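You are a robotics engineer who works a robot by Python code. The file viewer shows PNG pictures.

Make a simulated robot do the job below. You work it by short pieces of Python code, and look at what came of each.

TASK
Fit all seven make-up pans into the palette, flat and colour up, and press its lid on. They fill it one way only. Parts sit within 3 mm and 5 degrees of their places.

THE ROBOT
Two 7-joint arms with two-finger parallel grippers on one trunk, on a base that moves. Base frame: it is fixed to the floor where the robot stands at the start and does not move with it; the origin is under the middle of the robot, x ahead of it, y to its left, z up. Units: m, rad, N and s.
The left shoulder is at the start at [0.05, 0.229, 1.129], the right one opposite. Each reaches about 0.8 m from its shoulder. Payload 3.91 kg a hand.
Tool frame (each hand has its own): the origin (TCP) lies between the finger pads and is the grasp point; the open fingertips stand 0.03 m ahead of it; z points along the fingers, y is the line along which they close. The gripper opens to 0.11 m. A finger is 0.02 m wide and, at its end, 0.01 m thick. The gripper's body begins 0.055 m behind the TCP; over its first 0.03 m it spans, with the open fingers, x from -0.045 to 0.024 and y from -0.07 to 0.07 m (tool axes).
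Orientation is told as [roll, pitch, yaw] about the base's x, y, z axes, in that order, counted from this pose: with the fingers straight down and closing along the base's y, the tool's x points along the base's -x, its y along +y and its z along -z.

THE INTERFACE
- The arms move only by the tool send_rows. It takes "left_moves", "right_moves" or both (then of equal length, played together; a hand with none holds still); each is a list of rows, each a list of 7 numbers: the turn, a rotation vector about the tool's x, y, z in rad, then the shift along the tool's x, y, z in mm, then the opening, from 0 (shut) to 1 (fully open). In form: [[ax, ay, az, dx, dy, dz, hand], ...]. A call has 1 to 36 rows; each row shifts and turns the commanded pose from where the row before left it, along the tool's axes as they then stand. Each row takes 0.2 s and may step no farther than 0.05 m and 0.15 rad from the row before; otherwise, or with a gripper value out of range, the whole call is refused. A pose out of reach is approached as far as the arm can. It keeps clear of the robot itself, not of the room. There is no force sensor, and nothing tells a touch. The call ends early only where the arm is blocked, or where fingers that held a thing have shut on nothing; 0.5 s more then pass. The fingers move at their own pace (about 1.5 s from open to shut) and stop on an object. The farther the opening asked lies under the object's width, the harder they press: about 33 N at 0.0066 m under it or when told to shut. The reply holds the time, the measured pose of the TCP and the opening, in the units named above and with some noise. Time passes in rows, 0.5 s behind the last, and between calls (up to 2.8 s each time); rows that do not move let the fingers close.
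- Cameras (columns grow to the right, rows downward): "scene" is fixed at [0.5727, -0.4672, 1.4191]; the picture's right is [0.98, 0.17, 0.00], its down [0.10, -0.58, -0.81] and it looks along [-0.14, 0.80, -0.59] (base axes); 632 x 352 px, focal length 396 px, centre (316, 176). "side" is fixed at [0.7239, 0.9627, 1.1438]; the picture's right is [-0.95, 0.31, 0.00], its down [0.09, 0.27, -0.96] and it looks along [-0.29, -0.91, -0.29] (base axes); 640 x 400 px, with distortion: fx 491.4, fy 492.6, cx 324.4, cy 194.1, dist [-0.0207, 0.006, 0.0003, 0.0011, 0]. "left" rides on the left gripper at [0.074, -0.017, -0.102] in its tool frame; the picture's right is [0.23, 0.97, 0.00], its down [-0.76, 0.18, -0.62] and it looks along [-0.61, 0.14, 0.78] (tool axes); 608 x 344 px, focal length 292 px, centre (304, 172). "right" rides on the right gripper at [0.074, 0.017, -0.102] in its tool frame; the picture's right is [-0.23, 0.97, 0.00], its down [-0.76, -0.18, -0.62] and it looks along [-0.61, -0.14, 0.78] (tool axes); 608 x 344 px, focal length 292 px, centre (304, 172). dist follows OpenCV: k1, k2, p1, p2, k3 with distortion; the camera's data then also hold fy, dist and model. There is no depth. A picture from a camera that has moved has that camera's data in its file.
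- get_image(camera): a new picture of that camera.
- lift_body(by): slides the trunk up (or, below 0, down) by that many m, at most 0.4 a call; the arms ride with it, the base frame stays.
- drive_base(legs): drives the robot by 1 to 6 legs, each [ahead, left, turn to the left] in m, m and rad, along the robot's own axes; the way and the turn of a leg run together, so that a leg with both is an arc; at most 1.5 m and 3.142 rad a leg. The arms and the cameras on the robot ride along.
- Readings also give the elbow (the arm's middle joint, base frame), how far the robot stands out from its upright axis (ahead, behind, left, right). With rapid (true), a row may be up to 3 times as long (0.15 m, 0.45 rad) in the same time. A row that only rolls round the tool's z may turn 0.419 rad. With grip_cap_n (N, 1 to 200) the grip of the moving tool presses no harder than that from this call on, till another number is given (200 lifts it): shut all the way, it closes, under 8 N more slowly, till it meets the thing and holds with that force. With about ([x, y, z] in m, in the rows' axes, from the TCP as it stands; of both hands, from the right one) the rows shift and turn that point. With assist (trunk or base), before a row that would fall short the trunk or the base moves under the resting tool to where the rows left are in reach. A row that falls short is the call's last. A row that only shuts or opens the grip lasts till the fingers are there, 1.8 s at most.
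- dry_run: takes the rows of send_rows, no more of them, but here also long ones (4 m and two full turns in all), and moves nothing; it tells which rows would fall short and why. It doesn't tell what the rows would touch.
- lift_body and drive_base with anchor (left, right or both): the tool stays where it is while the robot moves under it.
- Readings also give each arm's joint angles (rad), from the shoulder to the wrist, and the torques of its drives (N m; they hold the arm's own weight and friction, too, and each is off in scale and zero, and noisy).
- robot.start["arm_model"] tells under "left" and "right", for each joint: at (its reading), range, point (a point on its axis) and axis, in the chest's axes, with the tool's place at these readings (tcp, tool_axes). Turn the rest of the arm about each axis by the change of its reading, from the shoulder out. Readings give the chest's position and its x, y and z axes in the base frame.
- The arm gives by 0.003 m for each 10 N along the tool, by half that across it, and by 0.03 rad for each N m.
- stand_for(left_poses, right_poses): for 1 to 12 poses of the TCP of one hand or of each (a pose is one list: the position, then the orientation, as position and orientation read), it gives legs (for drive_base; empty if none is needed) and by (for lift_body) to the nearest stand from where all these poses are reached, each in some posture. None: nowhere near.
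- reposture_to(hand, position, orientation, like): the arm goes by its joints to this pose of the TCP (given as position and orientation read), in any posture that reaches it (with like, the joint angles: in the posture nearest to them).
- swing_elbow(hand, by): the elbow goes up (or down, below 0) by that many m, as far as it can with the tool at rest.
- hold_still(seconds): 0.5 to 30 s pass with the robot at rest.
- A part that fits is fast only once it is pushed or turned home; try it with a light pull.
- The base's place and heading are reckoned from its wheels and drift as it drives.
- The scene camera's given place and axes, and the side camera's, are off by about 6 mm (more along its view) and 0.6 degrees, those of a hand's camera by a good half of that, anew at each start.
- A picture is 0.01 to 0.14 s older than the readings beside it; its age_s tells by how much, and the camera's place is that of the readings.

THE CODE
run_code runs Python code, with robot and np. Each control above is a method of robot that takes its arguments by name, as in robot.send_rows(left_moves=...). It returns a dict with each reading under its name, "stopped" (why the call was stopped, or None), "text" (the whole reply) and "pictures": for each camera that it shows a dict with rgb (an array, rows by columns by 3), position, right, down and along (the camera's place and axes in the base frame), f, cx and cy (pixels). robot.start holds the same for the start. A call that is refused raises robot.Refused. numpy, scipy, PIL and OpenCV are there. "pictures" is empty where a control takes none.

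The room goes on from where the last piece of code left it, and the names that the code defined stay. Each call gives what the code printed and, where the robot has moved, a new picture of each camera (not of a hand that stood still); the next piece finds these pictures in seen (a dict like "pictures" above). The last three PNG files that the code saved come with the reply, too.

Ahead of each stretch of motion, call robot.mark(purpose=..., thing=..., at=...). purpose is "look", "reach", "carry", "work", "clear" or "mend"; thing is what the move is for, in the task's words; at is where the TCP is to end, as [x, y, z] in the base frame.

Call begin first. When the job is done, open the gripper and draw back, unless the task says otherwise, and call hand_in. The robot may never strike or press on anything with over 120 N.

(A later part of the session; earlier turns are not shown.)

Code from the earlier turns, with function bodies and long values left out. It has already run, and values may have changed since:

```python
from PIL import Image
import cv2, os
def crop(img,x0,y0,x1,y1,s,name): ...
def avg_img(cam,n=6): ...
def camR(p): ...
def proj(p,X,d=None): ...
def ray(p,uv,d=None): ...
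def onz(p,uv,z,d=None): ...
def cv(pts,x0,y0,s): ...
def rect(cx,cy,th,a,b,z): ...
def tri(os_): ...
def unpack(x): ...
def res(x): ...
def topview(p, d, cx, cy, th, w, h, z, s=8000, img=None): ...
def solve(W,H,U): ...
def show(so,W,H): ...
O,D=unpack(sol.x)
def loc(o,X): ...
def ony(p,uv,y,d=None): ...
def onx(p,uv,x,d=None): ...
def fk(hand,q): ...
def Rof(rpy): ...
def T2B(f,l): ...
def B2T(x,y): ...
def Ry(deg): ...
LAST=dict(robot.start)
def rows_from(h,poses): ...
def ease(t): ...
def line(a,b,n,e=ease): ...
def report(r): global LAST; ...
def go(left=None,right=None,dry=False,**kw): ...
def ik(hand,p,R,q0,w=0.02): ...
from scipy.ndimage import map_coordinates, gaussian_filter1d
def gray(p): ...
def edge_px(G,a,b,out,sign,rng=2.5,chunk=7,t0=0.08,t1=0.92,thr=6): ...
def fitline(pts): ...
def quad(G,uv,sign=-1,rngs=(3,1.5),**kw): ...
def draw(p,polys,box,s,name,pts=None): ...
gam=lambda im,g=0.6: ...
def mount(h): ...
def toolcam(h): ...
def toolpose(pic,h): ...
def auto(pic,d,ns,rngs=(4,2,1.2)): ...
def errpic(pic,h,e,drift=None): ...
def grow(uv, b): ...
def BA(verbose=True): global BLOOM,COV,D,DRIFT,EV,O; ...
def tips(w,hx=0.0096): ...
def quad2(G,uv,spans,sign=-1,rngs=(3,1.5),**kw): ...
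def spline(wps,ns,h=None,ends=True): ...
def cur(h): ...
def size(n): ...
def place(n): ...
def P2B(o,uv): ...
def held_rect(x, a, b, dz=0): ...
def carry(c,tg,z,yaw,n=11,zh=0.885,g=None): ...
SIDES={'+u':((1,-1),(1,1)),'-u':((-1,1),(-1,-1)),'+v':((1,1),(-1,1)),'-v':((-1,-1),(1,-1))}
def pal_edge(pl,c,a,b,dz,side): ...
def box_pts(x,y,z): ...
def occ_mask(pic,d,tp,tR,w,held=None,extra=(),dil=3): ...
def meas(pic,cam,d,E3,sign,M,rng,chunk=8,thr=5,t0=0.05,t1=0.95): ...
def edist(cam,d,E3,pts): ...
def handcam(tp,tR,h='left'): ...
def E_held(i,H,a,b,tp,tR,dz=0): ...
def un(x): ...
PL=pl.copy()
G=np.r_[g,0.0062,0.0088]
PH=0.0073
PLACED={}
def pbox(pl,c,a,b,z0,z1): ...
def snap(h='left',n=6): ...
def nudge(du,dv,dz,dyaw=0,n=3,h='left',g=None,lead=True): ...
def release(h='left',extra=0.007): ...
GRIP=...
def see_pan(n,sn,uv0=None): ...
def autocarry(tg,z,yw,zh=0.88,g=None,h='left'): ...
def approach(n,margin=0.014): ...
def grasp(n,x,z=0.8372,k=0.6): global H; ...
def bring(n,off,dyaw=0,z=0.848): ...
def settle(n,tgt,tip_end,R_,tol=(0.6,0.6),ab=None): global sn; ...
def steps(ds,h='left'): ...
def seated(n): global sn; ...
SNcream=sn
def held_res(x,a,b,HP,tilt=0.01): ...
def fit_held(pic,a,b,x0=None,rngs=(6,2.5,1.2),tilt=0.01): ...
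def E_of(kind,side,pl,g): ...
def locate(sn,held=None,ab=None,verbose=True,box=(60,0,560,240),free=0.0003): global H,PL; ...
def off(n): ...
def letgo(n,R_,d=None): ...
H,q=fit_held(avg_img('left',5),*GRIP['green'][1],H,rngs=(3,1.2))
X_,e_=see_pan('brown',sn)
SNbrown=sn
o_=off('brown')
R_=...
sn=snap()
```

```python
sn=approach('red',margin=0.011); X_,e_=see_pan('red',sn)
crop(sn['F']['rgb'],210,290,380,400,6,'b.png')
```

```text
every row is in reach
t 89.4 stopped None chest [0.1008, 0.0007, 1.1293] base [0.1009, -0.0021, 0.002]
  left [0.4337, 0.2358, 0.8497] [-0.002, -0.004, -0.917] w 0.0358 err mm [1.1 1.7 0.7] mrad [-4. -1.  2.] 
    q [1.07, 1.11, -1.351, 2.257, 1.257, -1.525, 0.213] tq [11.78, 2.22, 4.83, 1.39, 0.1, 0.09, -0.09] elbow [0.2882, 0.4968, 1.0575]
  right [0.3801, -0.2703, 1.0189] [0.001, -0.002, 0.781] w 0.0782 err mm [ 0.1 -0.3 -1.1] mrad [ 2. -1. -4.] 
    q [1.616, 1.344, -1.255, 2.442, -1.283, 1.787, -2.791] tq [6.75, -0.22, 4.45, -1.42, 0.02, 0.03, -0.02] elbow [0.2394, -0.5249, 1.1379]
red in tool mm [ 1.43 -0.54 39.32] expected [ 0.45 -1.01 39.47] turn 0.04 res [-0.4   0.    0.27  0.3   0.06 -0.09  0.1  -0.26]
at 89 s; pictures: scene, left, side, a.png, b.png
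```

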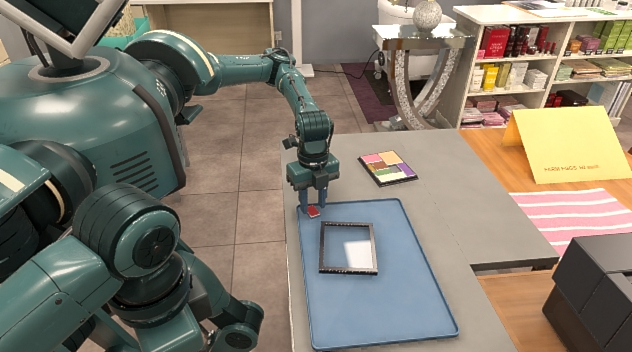

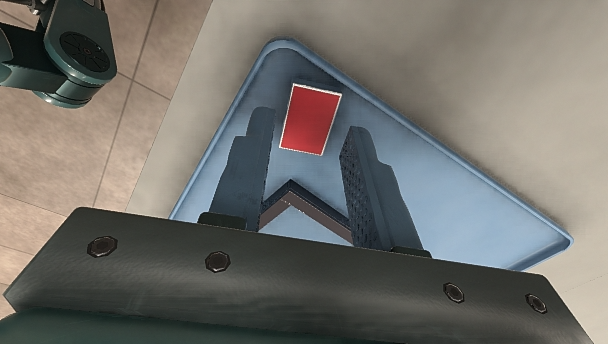

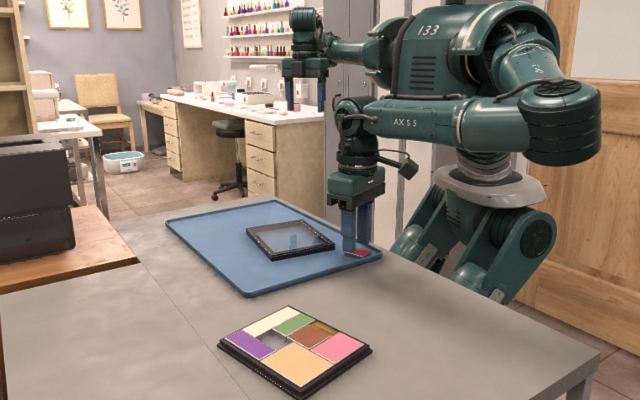

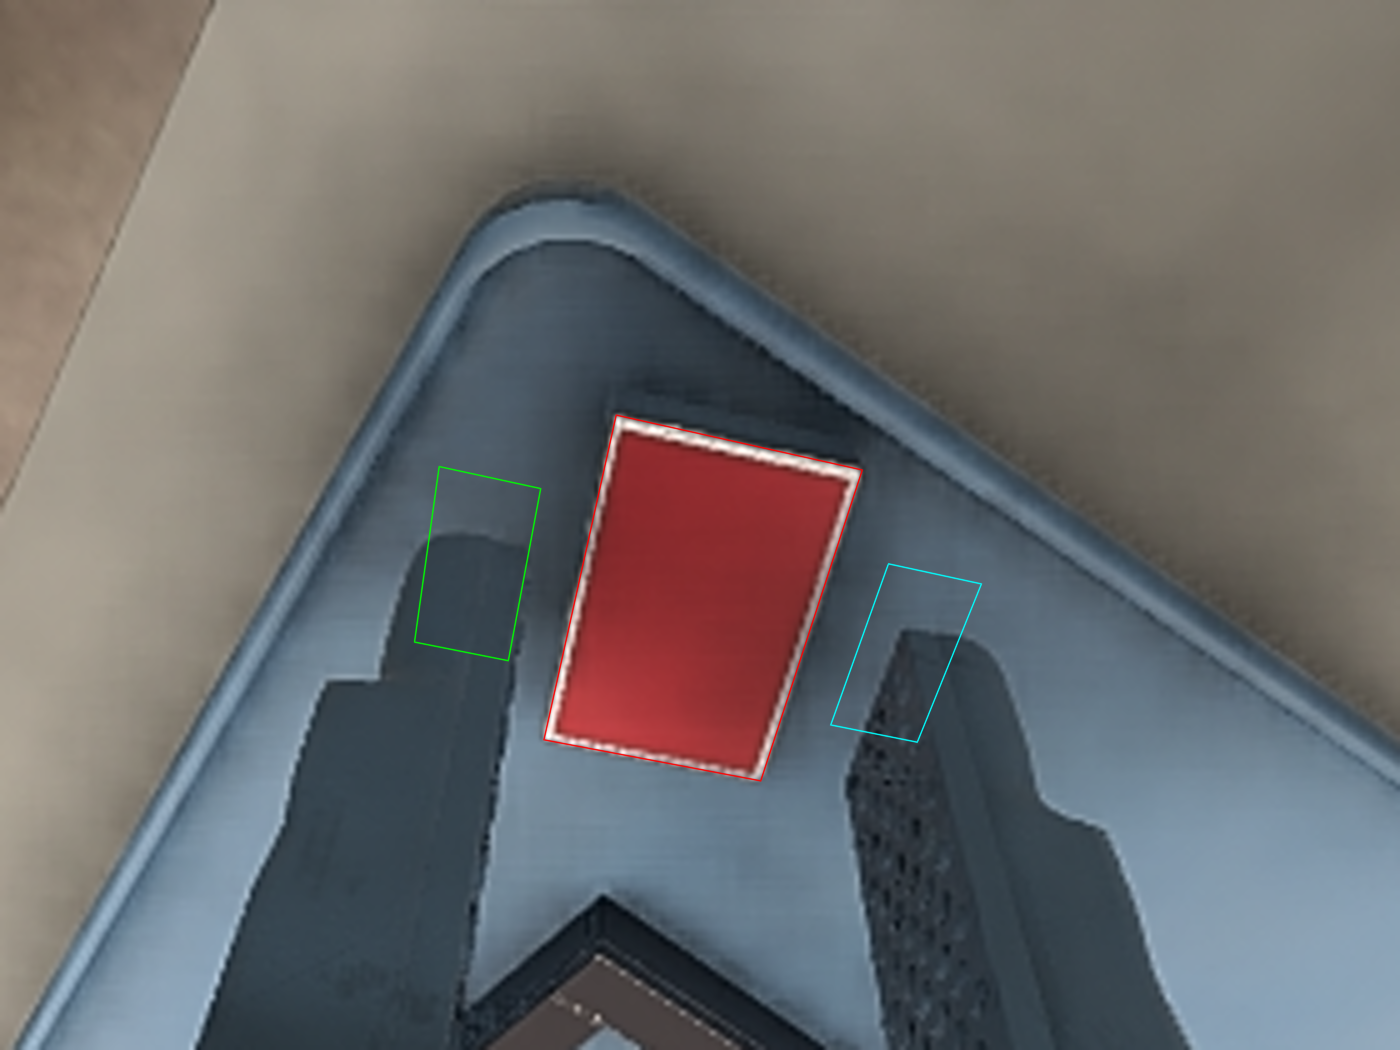

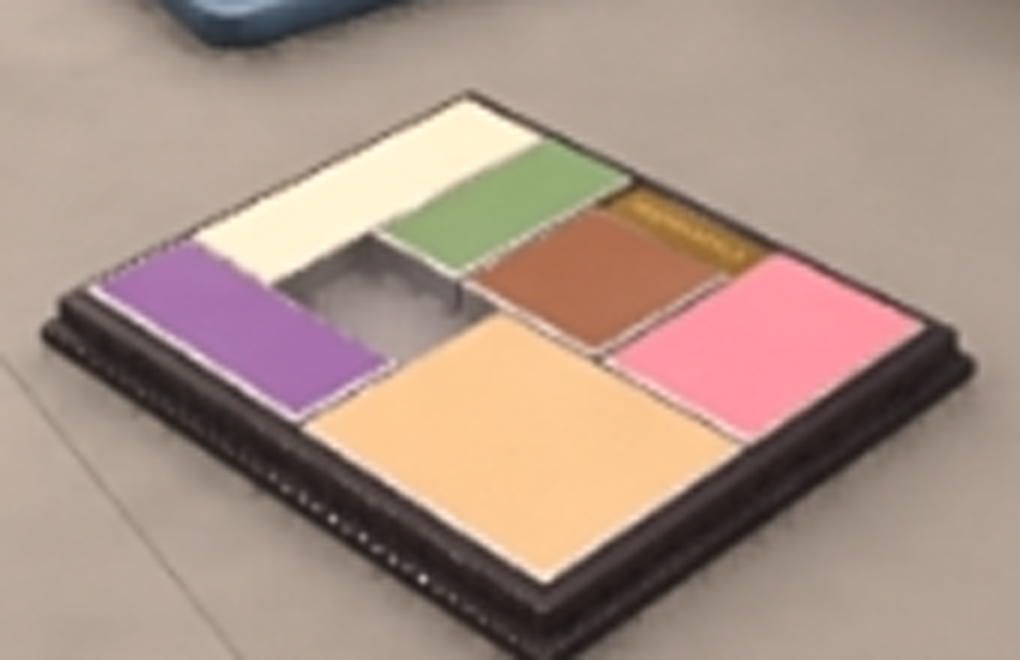

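```python
SNred=sn; SCred=avg_img('scene',3)
ok=grasp('red',X_,z=0.8376,k=0.6)
AB=GRIP['red'][1]
if abs(LAST['left_gripper_width']-0.0248)<0.001 and 0.026<H[2]<0.0299:
    sn=bring('red',(-0.5,1.3),dyaw=-90,z=0.8485); R_=locate(sn,'red',ab=AB)
```

```text
t 91.8 stopped None chest [0.1008, 0.0007, 1.1293] base [0.1009, -0.0021, 0.002]
  left [0.433, 0.2334, 0.8384] [-0.003, -0.003, -0.921] w 0.025 err mm [ 1.2 -1.2  0.8] mrad [-4.  1. -1.] 
    q [1.047, 1.107, -1.365, 2.246, 1.227, -1.504, 0.206] tq [12.16, 1.87, 4.83, 1.51, 0.12, -0.02, -0.1] elbow [0.2899, 0.4985, 1.0524]
  right [0.3801, -0.2704, 1.0189] [0.001, -0.002, 0.781] w 0.0782 err mm [ 0.1 -0.4 -1.1] mrad [ 2. -1. -4.] 
    q [1.616, 1.344, -1.255, 2.442, -1.283, 1.787, -2.791] tq [7.01, -0.3, 4.57, -1.27, 0.08, -0.03, -0.01] elbow [0.2394, -0.5249, 1.1379]
held mm [-0.38  0.38 29.37] deg [ 0.01 -1.14  0.21] res [(6, 0.03), (9, -0.06), (5, 0.05), (2, -0.13)]
every row is in reach
t 94.7 stopped None chest [0.1008, 0.0007, 1.13] base [0.1009, -0.0021, 0.002]
  left [0.6237, 0.4526, 0.8505] [0.003, 0.003, -1.058] w 0.025 err mm [ 1.1 -1.4  2. ] mrad [ 4. -1.  4.] 
    q [1.208, 0.99, -1.269, 1.162, 1.389, -1.489, -0.908] tq [18.33, 2.3, 5.23, 0.84, 0.03, 0.09, -0.07] elbow [0.326, 0.4815, 1.0674]
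  right [0.3801, -0.2704, 1.0189] [0.001, -0.002, 0.781] w 0.0782 err mm [ 0.1 -0.4 -1.1] mrad [ 2. -1. -4.] 
    q [1.614, 1.344, -1.255, 2.443, -1.285, 1.785, -2.791] tq [6.62, -1.14, 4.53, -1.36, 0.06, 0.02, 0.04] elbow [0.2384, -0.5267, 1.1392]
held mm [-0.26  0.32 29.11] deg [ 0.   -0.86  0.16] res [(7, 0.08), (9, -0.06), (1, 0.16), (2, -0.13)]
h:out-v(10) -0.37; h:gold+u(9) 0.06; h:tan+u(13) 0.03; h:tan-v(11) 0.03; h:pink+u(2) 0.03; h:pink-v(9) 0.02; h:purple+u(5) -0.03; h:purple-u(2) 0.01; h:purple+v(5) 0.05; h:purple-v(2) 0.32; h:cream+u(2) -0.26; h:cream-u(3) -0.11; h:cream+v(5) 0.06; h:cream-v(6) 0.13; h:green-u(4) 0.06; h:green+v(9) 0.16; h:green-v(5) 0.23; h:brown+u(6) 0.02; h:brown+v(10) 0.16; h:brown-v(6) 0.25; s:base+u(10) 0.01; s:base+v(8) 0.05; s:held0(3) -0.23
palette moved [ 0.02 -0.06 -2.54  0.  ] tool-reading [ 0.8  0.4 -0.8  0.4 -1.7  0.6] tool-cmd [ 1.21 -1.19  0.66]
  tan: u 2.07..52.57 v 0.85..64.35 turn -0.02 off [1.32 0.1 ]
  pink: u -50.77..-0.27 v 26.46..63.96 turn 0.11 off [ 0.48 -0.29]
  purple: u 25.10..49.60 v -64.40..-0.90 turn 0.24 off [-1.65 -0.15]
  cream: u -52.35..24.15 v -64.94..-40.44 turn 0.10 off [-1.1  -0.69]
  green: u -53.00..-2.50 v -39.02..-14.52 turn 0.31 off [-1.75 -0.77]
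  brown: u -37.72..-0.22 v -12.86..24.64 turn -0.05 off [ 0.53 -0.61]
tips over rim [11.21 11.15 11.32 11.25]
HELD u 0.80..25.30 v -38.15..-0.66 turn 0.21 off [0.05 0.1 ] bottom over floor [10.61 10.71 11.09 10.99] H [ -0.2   0.3  28.9   0.3 -13.6   3. ]
at 95 s; pictures: scene, left, side, c.png, a.png, b.png
```

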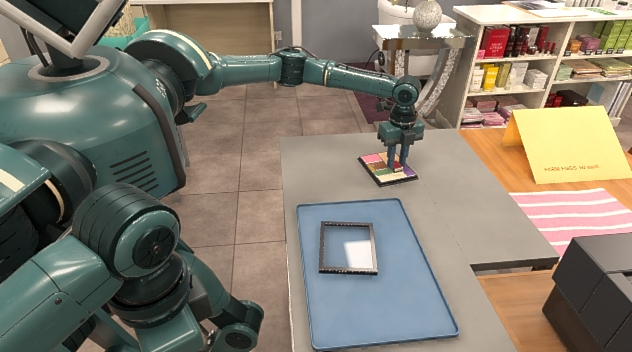

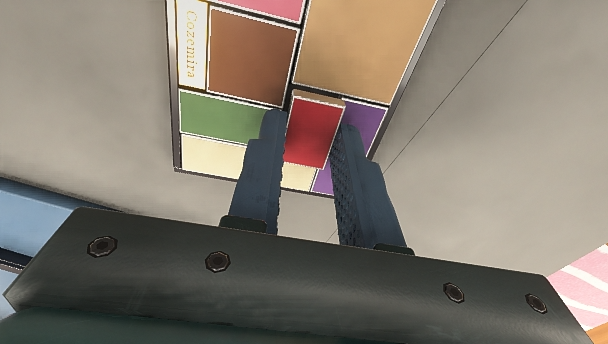

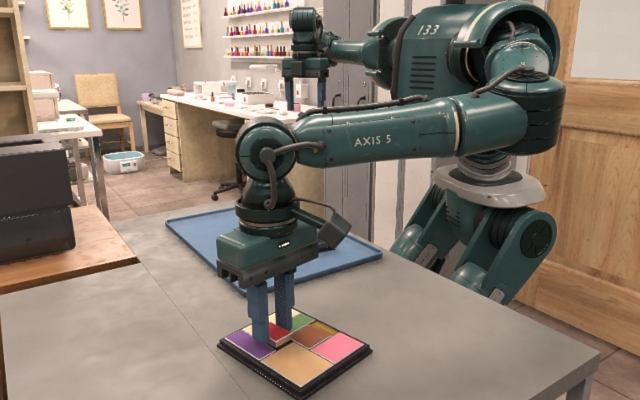

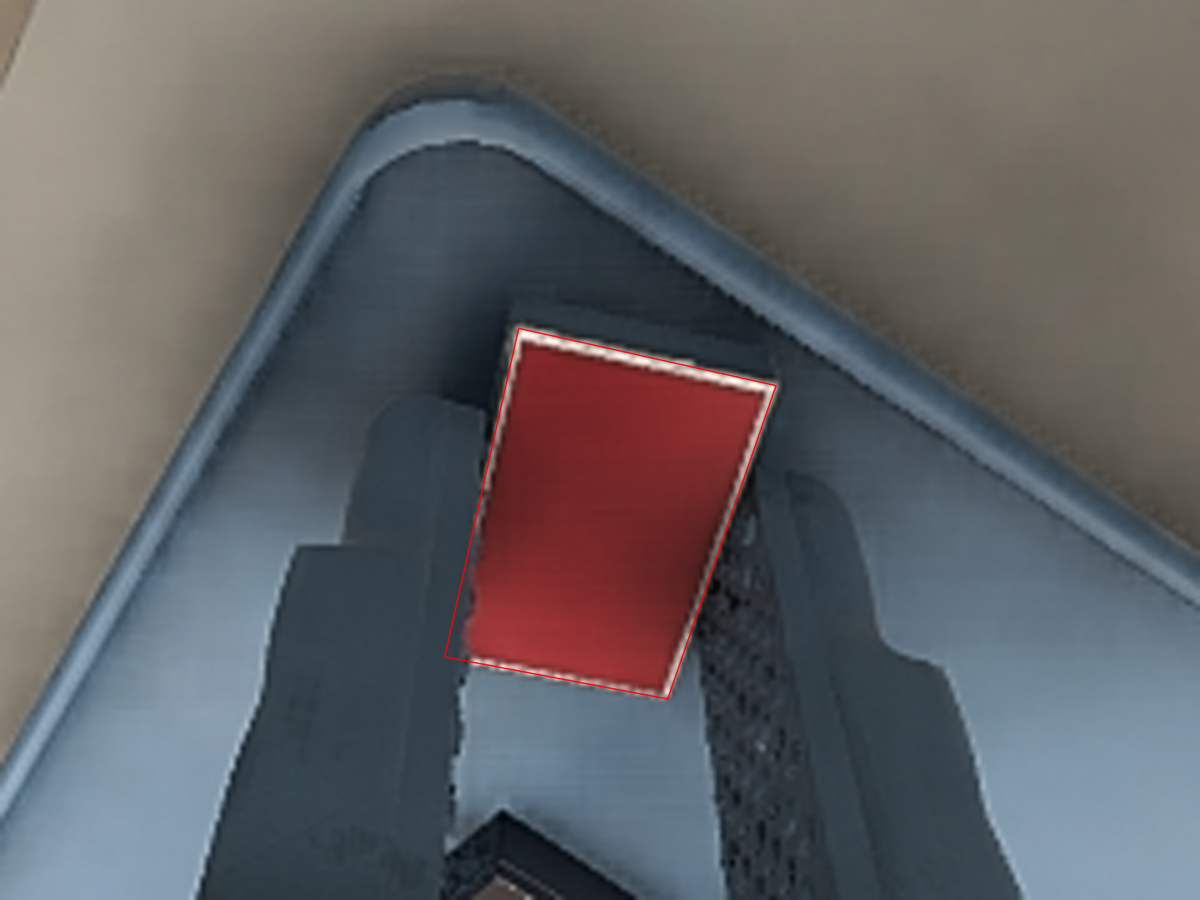

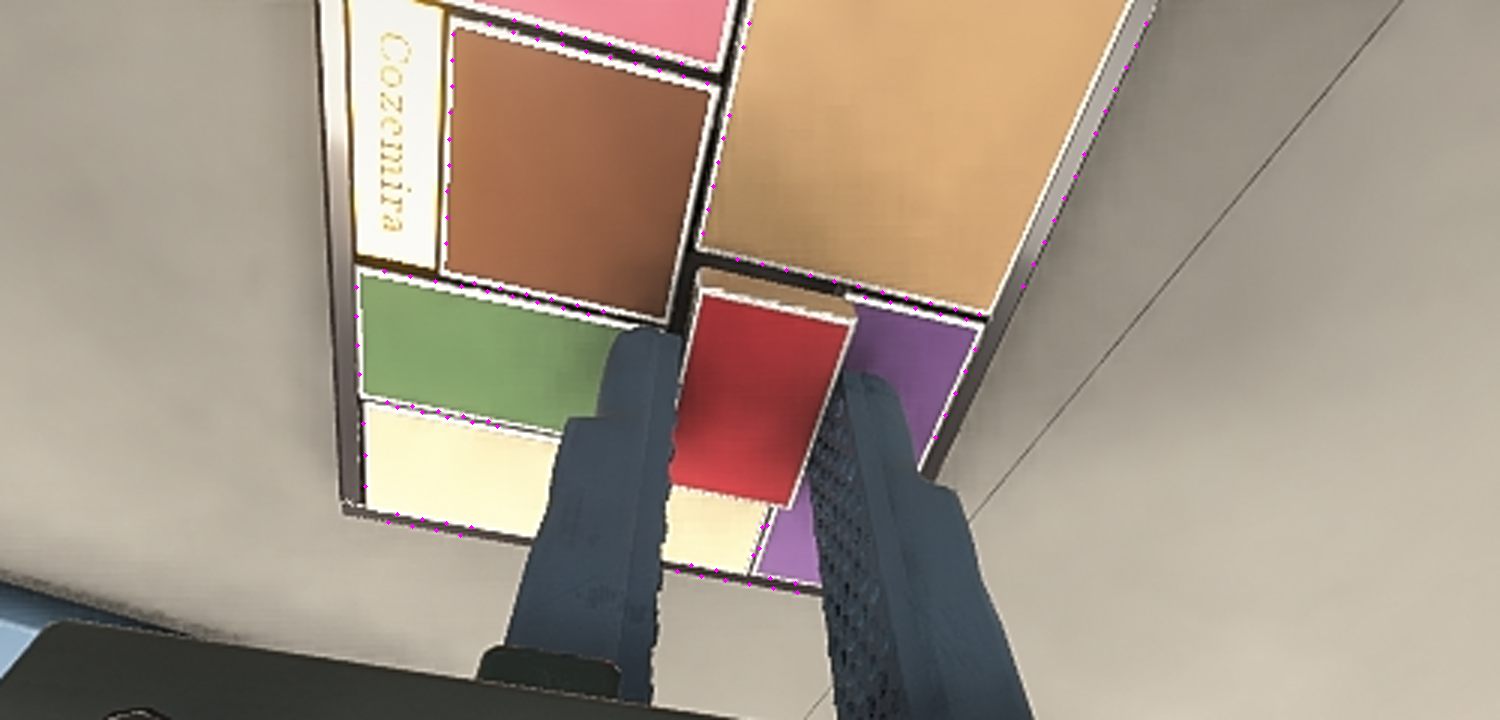

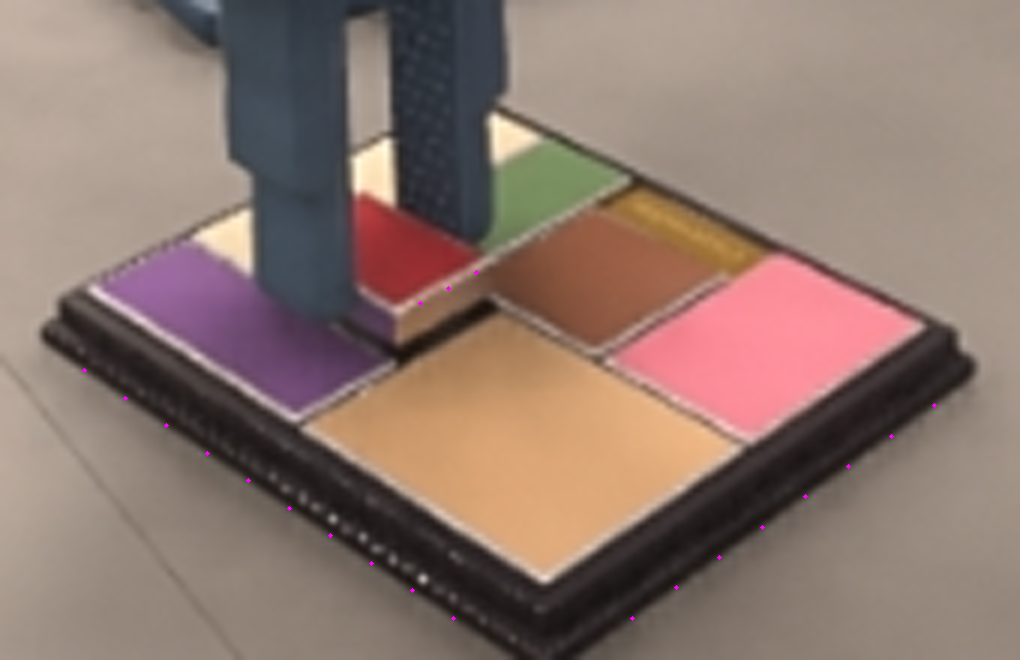

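```python
GOOD={'tan':(0.45,0.7,0.05),'pink':(-0.1,0.35,0.1),'purple':(0.3,0.35,0.1),'cream':(0.75,-0.02,0.1),'green':(0,-0.3,0.15),'brown':(0.15,-0.04,-0.05)}
def restore():
    for n,v in GOOD.items(): PLACED[n]=np.r_[place(n)+np.array(v[:2])/1000,np.radians(v[2])]
def coarse(sn):
    """grid search of the tool's xy on the bright rims of the laid pans"""
    S=sn['S']; Wm=S['f32'].min(2); Wm=Wm-cv2.GaussianBlur(Wm,(0,0),2.5); X=[]
    for n in PLACED:
        a,b=size(n)
        for s in SIDES:
            E=pal_edge(PL,PLACED[n],a-0.0008,b-0.0008,PH-G[2],s); X+=[E[0]+(E[1]-E[0])*t for t in np.linspace(0,1,25)]
    X=np.array(X); best=(-1e9,None)
    for dx in np.arange(-4,4.1,0.25):
        for dy in np.arange(-4,4.1,0.25):
            uv=proj(handcam(sn['tp']+[dx/1000,dy/1000,-0.0004],sn['tR']),X,D['left'])-.5
            sc=map_coordinates(Wm,[uv[:,1],uv[:,0]],order=1).sum()
            if sc>best[0]: best=(sc,(dx,dy))
    print('coarse',best); return dict(sn,tp=sn['tp']+[best[1][0]/1000-0.0008,best[1][1]/1000,-0.0004])
restore(); R_=locate(coarse(sn),'red',ab=AB,free=0.00015)
```

```text
coarse (np.float32(29627.496), (np.float64(2.25), np.float64(2.0)))
held mm [-0.26  0.32 29.11] deg [ 0.   -0.86  0.16] res [(7, 0.08), (9, -0.06), (1, 0.16), (2, -0.13)]
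h:out-v(9) -0.79; h:gold+u(8) 0.10; h:gold-u(8) -0.27; h:tan+u(12) -0.14; h:tan-u(8) -0.09; h:tan-v(11) 0.05; h:pink+u(2) 0.07; h:pink-v(9) 0.03; h:purple+u(5) 0.04; h:purple-u(2) 0.03; h:purple+v(5) 0.06; h:purple-v(2) 0.47; h:cream+u(2) -0.01; h:cream-u(3) 0.06; h:cream+v(5) 0.04; h:cream-v(6) 0.17; h:green-u(4) 0.07; h:green+v(9) 0.18; h:green-v(5) 0.28; h:brown+u(9) -0.03; h:brown-u(9) 0.00; h:brown+v(10) 0.24; h:brown-v(6) 0.45; s:base+u(10) -0.01; s:base+v(8) 0.03; s:held0(3) -0.18
palette moved [ 0.    0.03 -0.3   0.  ] tool-reading [ 0.6 -0.3  0.2  4.5 -1.   0.6] tool-cmd [2.46 0.16 1.28]
  tan: u 1.11..51.61 v 1.29..64.79 turn 0.07 off [0.36 0.54]
  pink: u -51.17..-0.67 v 27.00..64.50 turn 0.13 off [0.08 0.25]
  purple: u 27.09..51.59 v -63.98..-0.48 turn 0.09 off [0.34 0.27]
  cream: u -50.59..25.91 v -64.55..-40.05 turn 0.12 off [ 0.66 -0.3 ]
  green: u -51.37..-0.87 v -38.63..-14.13 turn 0.24 off [-0.12 -0.38]
  brown: u -38.22..-0.72 v -12.34..25.16 turn -0.06 off [ 0.03 -0.09]
tips over rim [11.86 11.72 12.   11.86]
HELD u 2.59..27.09 v -37.52..-0.02 turn 0.23 off [1.84 0.73] bottom over floor [11.23 11.36 11.62 11.49] H [ -0.2   0.3  29.    0.3 -14.4   3. ]
at 95 s; pictures: a.png, b.png
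```

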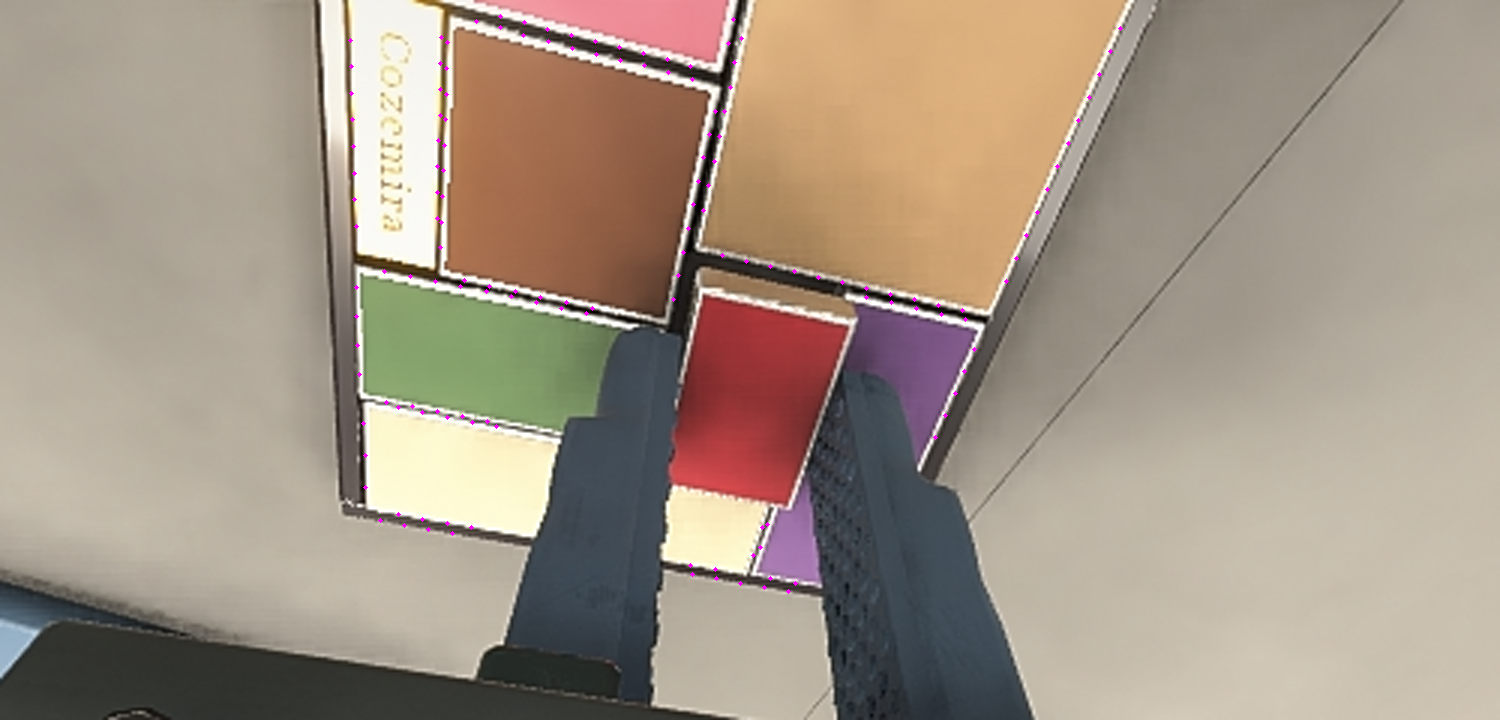

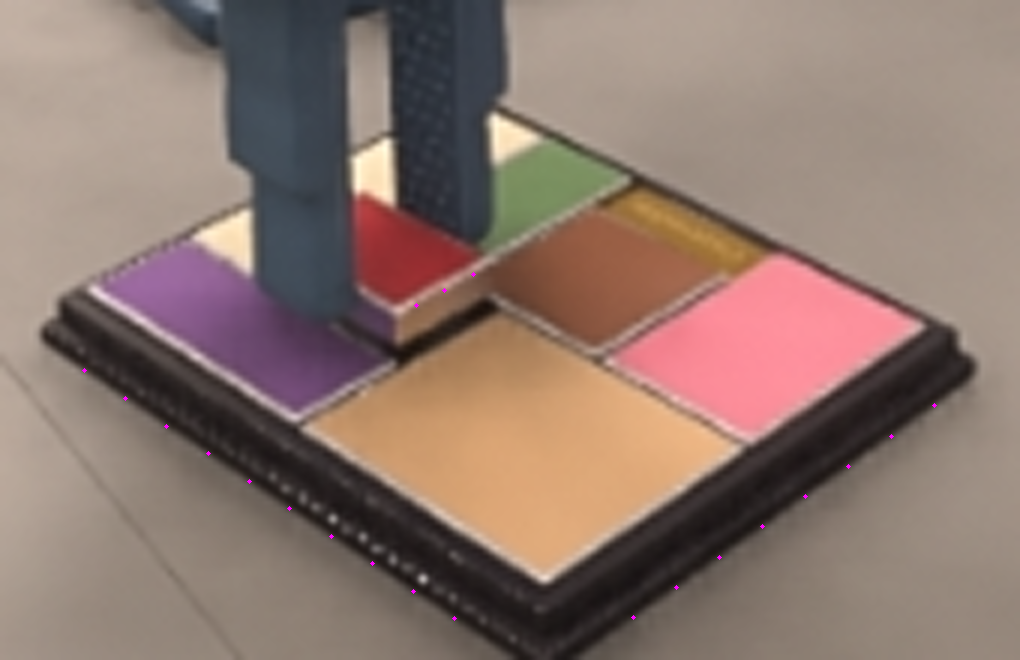

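```python
go(left=nudge(-1.4,-0.5,-3.0,-0.1,n=3))
restore(); sn=snap(); R_=locate(coarse(sn),'red',ab=AB,free=0.00015); o_=off('red')
if abs(o_[0]-0.2)<0.8 and abs(o_[1]-0.25)<0.9 and abs(R_['th'])<0.8:
    dz=4.9-R_['tipz']*1000; du=(0.2-o_[0])*0.6; dv=(0.25-o_[1])*0.6
    go(left=nudge(du,dv,dz,-R_['th']*0.4,n=2))
    restore(); sn=snap(); R_=locate(coarse(sn),'red',ab=AB,free=0.00015)
```

```text
t 95.6 stopped None chest [0.1008, 0.0007, 1.13] base [0.1009, -0.0021, 0.002]
  left [0.6228, 0.4525, 0.8465] [0.001, 0.002, -1.066] w 0.025 err mm [ 1.2 -0.4  1. ] mrad [ 2.  0. -2.] 
    q [1.199, 0.991, -1.271, 1.168, 1.388, -1.48, -0.913] tq [18.28, 2.57, 5.41, 0.99, 0.14, 0.07, -0.09] elbow [0.3244, 0.4779, 1.0652]
  right [0.3801, -0.2703, 1.0189] [0.001, -0.002, 0.781] w 0.0782 err mm [ 0.1 -0.3 -1.1] mrad [ 2. -1. -4.] 
    q [1.614, 1.344, -1.255, 2.443, -1.285, 1.785, -2.791] tq [7.02, -0.1, 4.33, -1.34, 0.03, 0.01, 0.0] elbow [0.2384, -0.5267, 1.1392]
coarse (np.float32(27859.86), (np.float64(1.0), np.float64(1.5)))
held mm [-0.23  0.38 29.43] deg [0.   0.   0.03] res [(7, -0.02), (9, -0.01), 0, (1, -0.09)]
h:out-v(10) -0.59; h:gold+u(9) 0.12; h:gold-u(10) -0.24; h:tan+u(13) -0.14; h:tan-u(9) -0.09; h:tan-v(5) 0.06; h:pink+u(2) 0.06; h:pink-v(11) 0.03; h:purple+u(4) 0.04; h:purple-u(2) 0.03; h:purple+v(5) -0.02; h:cream+u(2) 0.06; h:cream-u(3) 0.10; h:cream+v(5) 0.08; h:cream-v(5) 0.26; h:green-u(4) 0.05; h:green+v(10) 0.18; h:green-v(5) 0.33; h:brown+u(5) -0.04; h:brown-u(9) 0.01; h:brown+v(10) 0.23; h:brown-v(6) 0.45; s:base+u(10) -0.01; s:base+v(8) 0.03; s:held0(3) -0.16
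palette moved [0.01 0.   0.71 0.  ] tool-reading [ 0.5 -0.2  0.3  4.1 -3.6  0.4] tool-cmd [ 2.05  0.7  -0.32]
  tan: u 1.10..51.60 v 1.24..64.74 turn 0.10 off [0.35 0.49]
  pink: u -51.20..-0.70 v 27.01..64.51 turn 0.13 off [0.05 0.26]
  purple: u 27.09..51.59 v -63.93..-0.43 turn 0.06 off [0.34 0.32]
  cream: u -50.56..25.94 v -64.63..-40.13 turn 0.09 off [ 0.69 -0.38]
  green: u -51.41..-0.91 v -38.65..-14.15 turn 0.20 off [-0.16 -0.4 ]
  brown: u -38.22..-0.72 v -12.33..25.17 turn -0.04 off [ 0.03 -0.08]
tips over rim [7.22 7.12 7.39 7.29]
HELD u 1.14..25.64 v -37.33..0.17 turn -0.10 off [0.39 0.92] bottom over floor [6.71 6.87 6.59 6.43] H [-0.1  0.3 29.1  0.3  2.3  0.7]
t 96.3 stopped None chest [0.1008, 0.0007, 1.13] base [0.1009, -0.0021, 0.002]
  left [0.6225, 0.4515, 0.844] [0.001, 0.003, -1.065] w 0.025 err mm [ 0.8 -0.9  0.9] mrad [ 3.  1. -2.] 
    q [1.194, 0.99, -1.271, 1.168, 1.386, -1.475, -0.909] tq [18.35, 1.87, 5.28, 0.74, 0.05, 0.08, -0.1] elbow [0.3254, 0.4764, 1.069]
  right [0.3801, -0.2704, 1.0189] [0.001, -0.002, 0.781] w 0.0782 err mm [ 0.1 -0.4 -1.1] mrad [ 2. -1. -4.] 
    q [1.614, 1.344, -1.255, 2.443, -1.285, 1.785, -2.791] tq [6.4, -0.38, 4.39, -1.47, 0.05, 0.03, 0.06] elbow [0.2384, -0.5267, 1.1392]
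coarse (np.float32(27608.74), (np.float64(1.0), np.float64(1.75)))
held mm [-0.15  0.52 30.38] deg [-0.06  1.88 -0.12] res [(7, -0.05), (9, 0.07), (1, -0.29), (1, 0.07)]
h:out-v(10) -0.63; h:gold+u(10) 0.15; h:gold-u(10) -0.29; h:tan+u(13) -0.13; h:tan-u(9) -0.09; h:tan-v(5) 0.07; h:pink+u(2) 0.06; h:pink-v(11) 0.03; h:purple+u(4) 0.04; h:purple-u(3) 0.02; h:purple+v(5) -0.02; h:cream+u(3) 0.08; h:cream-u(4) 0.15; h:cream+v(5) 0.09; h:cream-v(6) 0.25; h:green-u(4) 0.05; h:green+v(10) 0.19; h:green-v(5) 0.30; h:brown+u(6) 0.04; h:brown-u(9) 0.04; h:brown+v(8) 0.24; h:brown-v(6) 0.36; s:base+u(10) -0.01; s:base+v(8) 0.03; s:held0(3) -0.25
palette moved [ 0.   -0.01 -0.23  0.  ] tool-reading [ 0.7 -0.5  0.2  4.3 -5.   0.5] tool-cmd [ 1.93 -0.03 -0.19]
  tan: u 1.08..51.58 v 1.23..64.73 turn 0.09 off [0.33 0.48]
  pink: u -51.24..-0.74 v 27.01..64.51 turn 0.12 off [0.01 0.26]
  purple: u 27.09..51.59 v -63.93..-0.43 turn 0.07 off [0.34 0.32]
  cream: u -50.60..25.90 v -64.61..-40.11 turn 0.03 off [ 0.65 -0.36]
  green: u -51.42..-0.92 v -38.64..-14.14 turn 0.23 off [-0.17 -0.39]
  brown: u -38.22..-0.72 v -12.36..25.14 turn -0.00 off [ 0.03 -0.11]
tips over rim [4.98 4.88 5.18 5.08]
HELD u 0.69..25.19 v -37.96..-0.50 turn 0.08 off [-0.06  0.27] bottom over floor [4.65 4.86 2.97 2.76] H [ 0.2  0.4 29.7 -0.4 45.4 -1.6]
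at 96 s; pictures: scene, left, side, a.png, b.png
```

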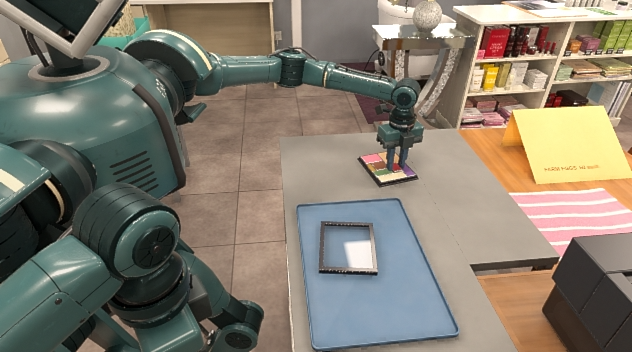

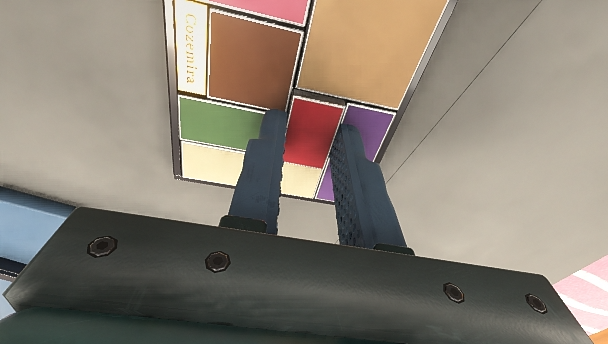

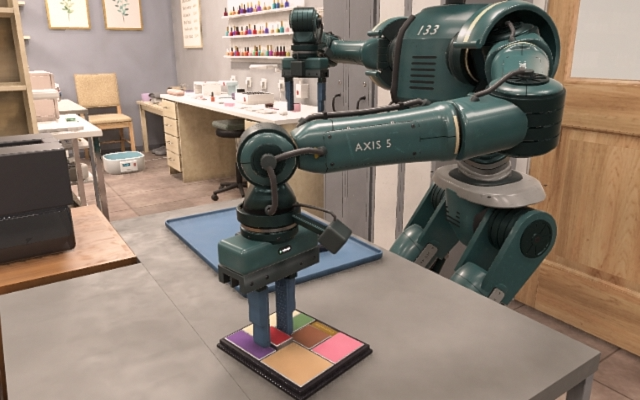

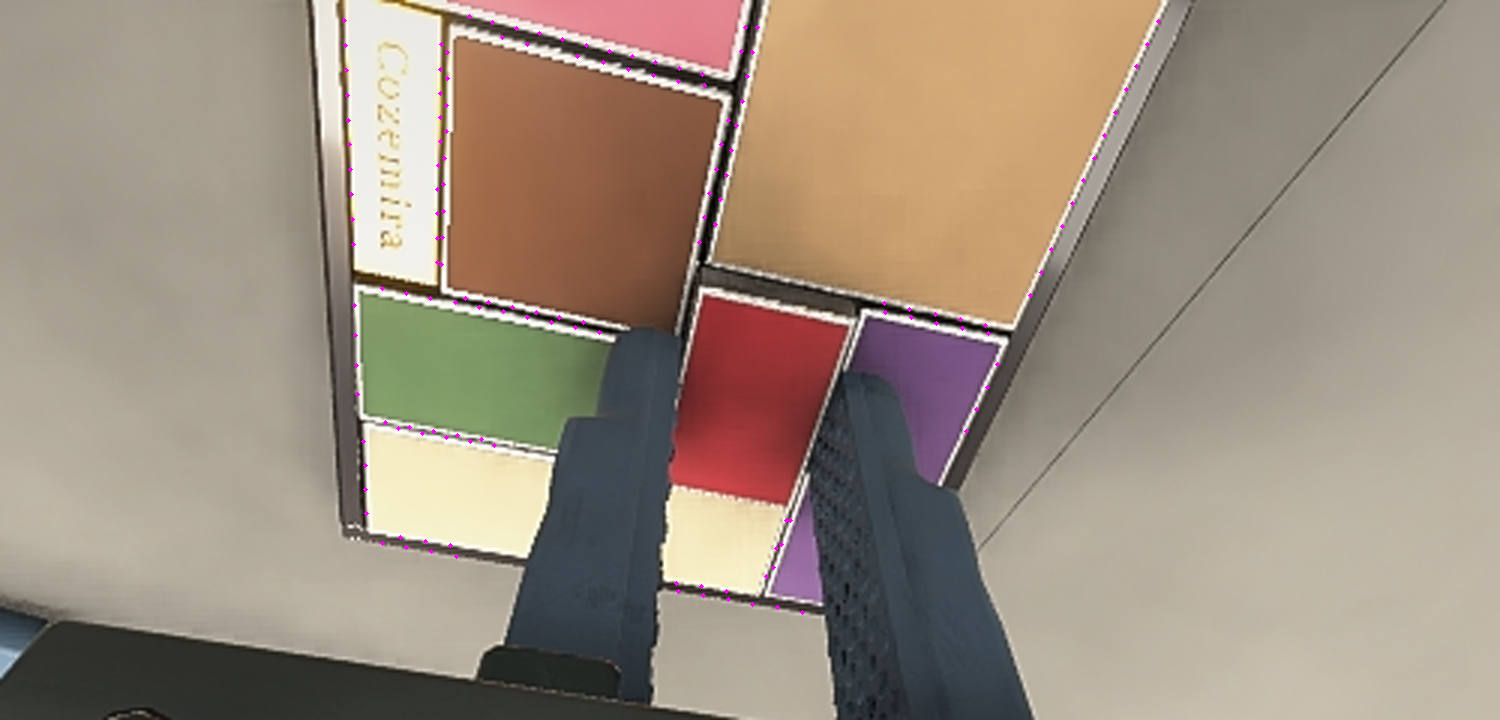

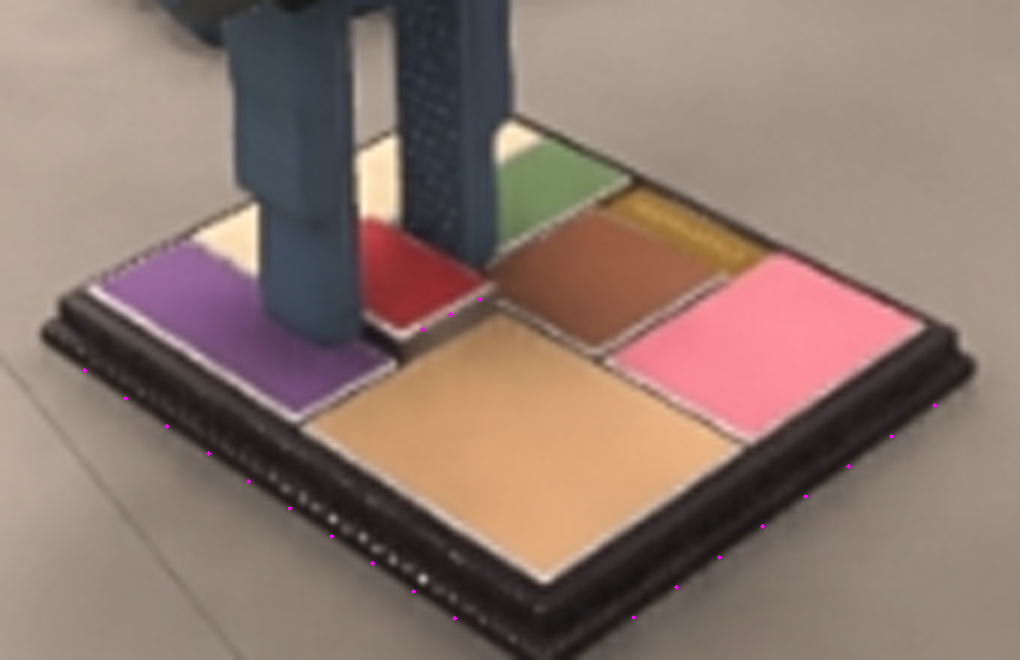

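```python
letgo('red',R_)
restore(); sn=snap(); r_=locate(coarse(sn),None,free=0.0004)
```

```text
t 96.9 stopped None chest [0.1008, 0.0007, 1.13] base [0.1009, -0.0021, 0.002]
  left [0.6225, 0.4516, 0.8439] [0.001, 0.003, -1.065] w 0.032 err mm [ 0.8 -0.8  0.8] mrad [ 3.  1. -2.] 
    q [1.194, 0.99, -1.271, 1.166, 1.386, -1.475, -0.909] tq [18.53, 2.04, 5.16, 0.82, 0.09, -0.04, -0.04] elbow [0.3254, 0.4764, 1.069]
  right [0.3801, -0.2704, 1.0189] [0.001, -0.002, 0.781] w 0.0782 err mm [ 0.1 -0.4 -1.1] mrad [ 2. -1. -4.] 
    q [1.614, 1.344, -1.255, 2.443, -1.285, 1.785, -2.791] tq [6.53, -0.53, 4.46, -1.46, 0.05, 0.07, -0.01] elbow [0.2384, -0.5267, 1.1392]
coarse (np.float32(35439.32), (np.float64(1.0), np.float64(1.75)))
h:out-v(11) -0.36; h:gold+u(9) 0.06; h:gold-u(10) -0.13; h:tan+u(13) -0.13; h:tan-u(9) -0.11; h:tan-v(11) 0.02; h:pink+u(2) 0.02; h:pink-v(11) 0.02; h:purple+u(4) 0.06; h:purple-u(10) 0.07; h:purple+v(5) 0.08; h:purple-v(2) 0.26; h:cream+u(3) -0.07; h:cream-u(4) -0.05; h:cream+v(9) 0.04; h:cream-v(6) 0.09; h:green+u(2) 0.03; h:green-u(4) 0.03; h:green+v(9) 0.09; h:green-v(4) 0.14; h:brown+u(9) -0.03; h:brown-u(9) -0.05; h:brown+v(10) 0.15; h:brown-v(5) 0.30; h:red+u(7) 0.09; h:red-u(7) 0.08; h:red+v(5) 0.22; h:red-v(5) 0.32; s:base+u(10) -0.00; s:base+v(8) -0.02
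palette moved [-0.04  0.08  1.2   0.  ] tool-reading [ 1.1 -1.2 -0.4  8.3 -0.3  0.3] tool-cmd [ 2.3  -0.62 -0.9 ]
  tan: u 1.07..51.57 v 0.57..64.07 turn 0.11 off [ 0.32 -0.18]
  pink: u -51.20..-0.70 v 26.35..63.85 turn 0.10 off [ 0.05 -0.4 ]
  purple: u 26.89..51.39 v -64.61..-1.11 turn 0.03 off [ 0.14 -0.36]
  cream: u -50.70..25.80 v -65.02..-40.52 turn 0.13 off [ 0.55 -0.77]
  green: u -51.47..-0.97 v -39.21..-14.71 turn 0.22 off [-0.22 -0.96]
  brown: u -38.27..-0.77 v -13.00..24.50 turn -0.10 off [-0.02 -0.75]
  red: u 0.57..25.07 v -38.79..-1.29 turn -0.04 off [-0.18 -0.54]
tips over rim [4.33 4.12 4.52 4.31]
at 97 s; pictures: scene, left, side, a.png, b.png
```

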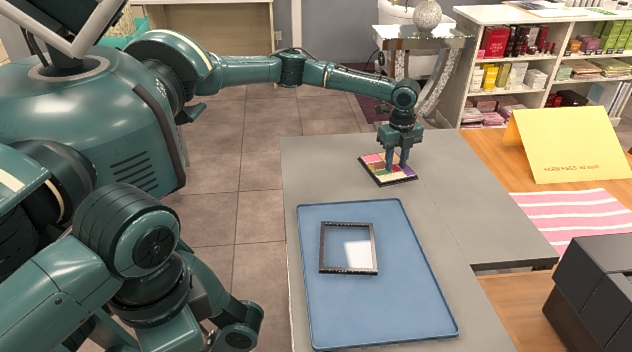

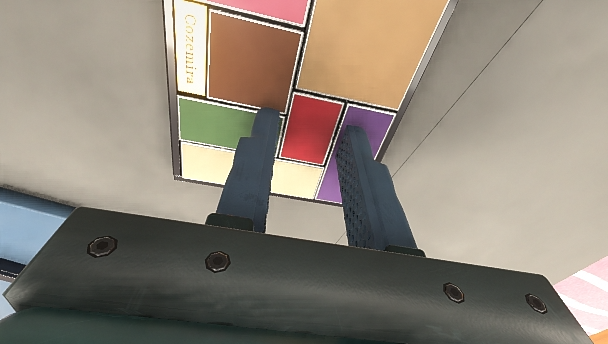

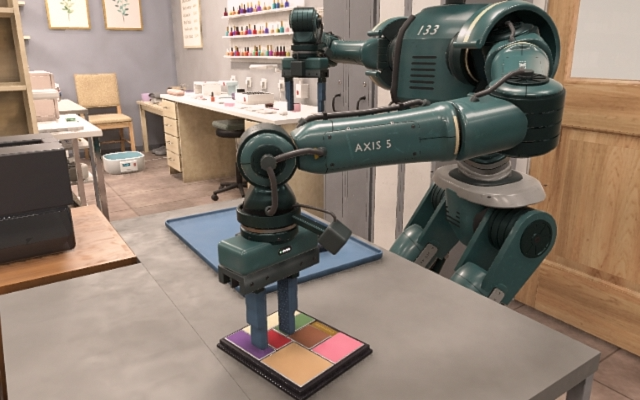

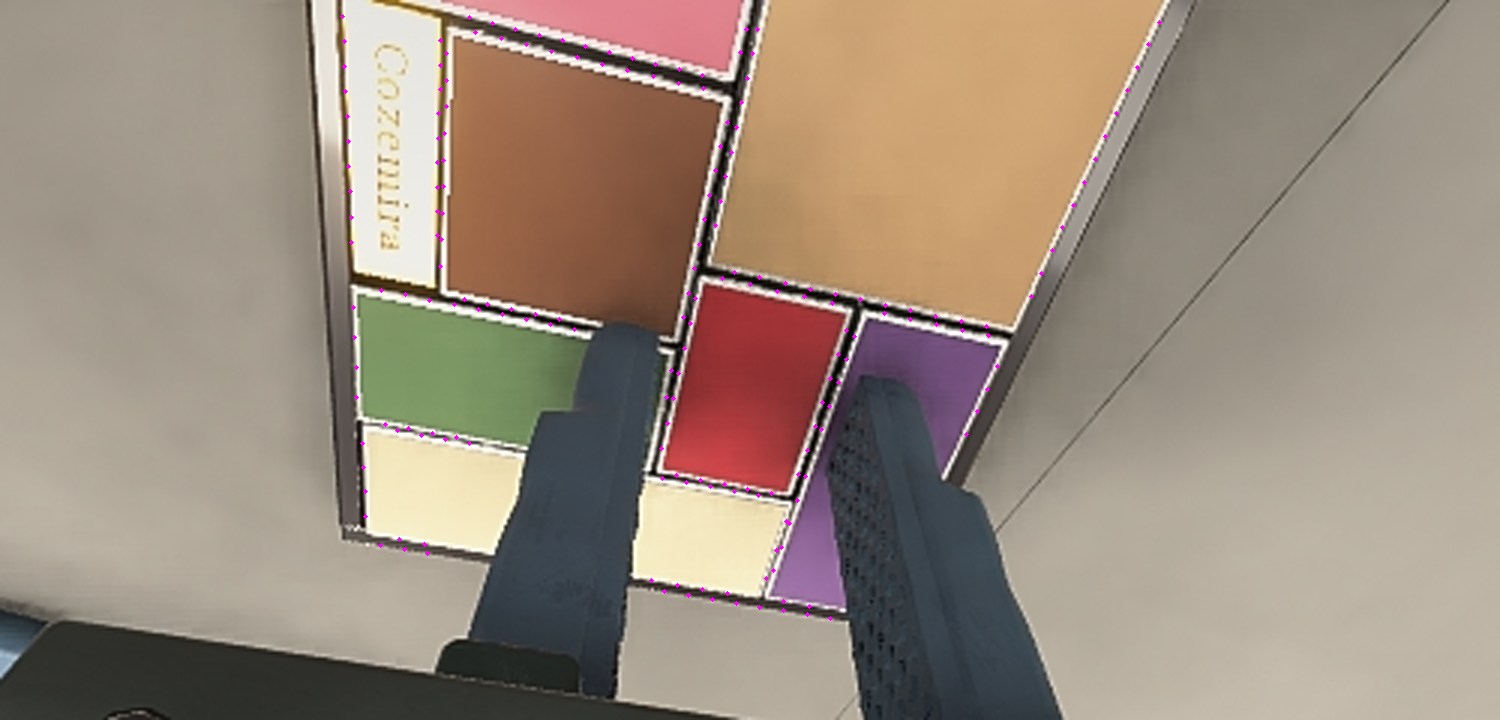

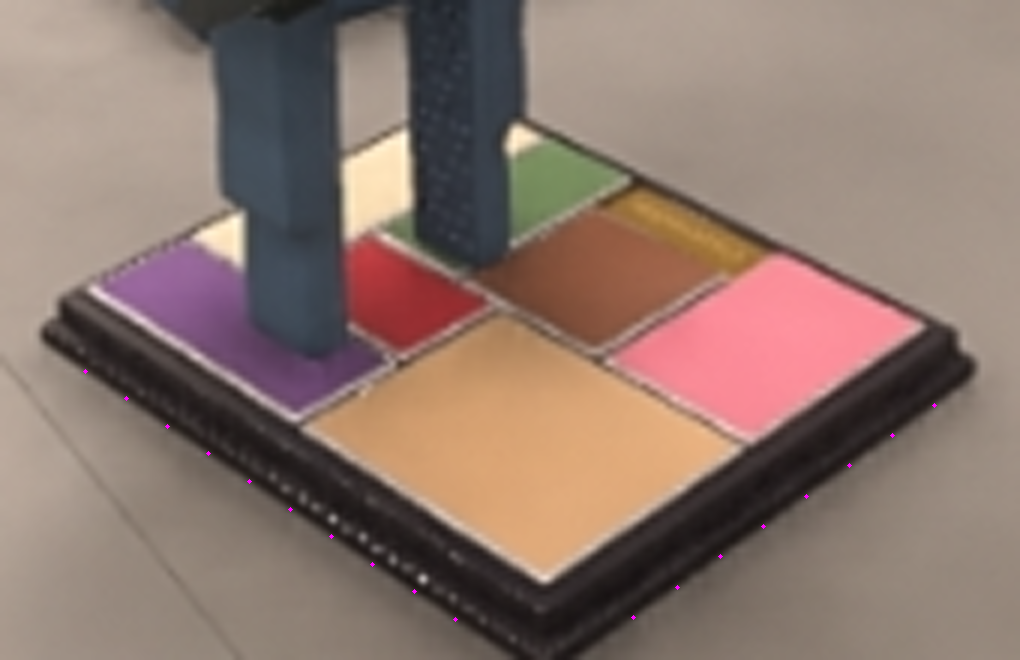

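```python
restore(); PLACED['red']=np.r_[place('red')+[-0.0001,0.0001],0]; GOOD['red']=(-0.1,0.1,0)
def gc(img,box,s,g=0.6):
    x0,y0,x1,y1=box; return cv2.resize(gam(img[y0:y1,x0:x1],g),None,fx=s,fy=s,interpolation=cv2.INTER_CUBIC)
Image.fromarray(gc(SNbrown['S']['rgb'],(400,145,608,280),8)).save('a.png')
Image.fromarray(np.hstack([gc(SNred['S']['rgb'],(250,165,360,250),8),gc(SNcream['S']['rgb'],(10,115,120,200),8)])).save('b.png')
Image.fromarray(np.hstack([gc(SNred['S']['rgb'],(0,0,140,120),6,0.7),gc(SCred['rgb'],(200,292,280,352),12,0.7)])).save('c.png')
```

```text
at 97 s; pictures: a.png, b.png, c.png
```

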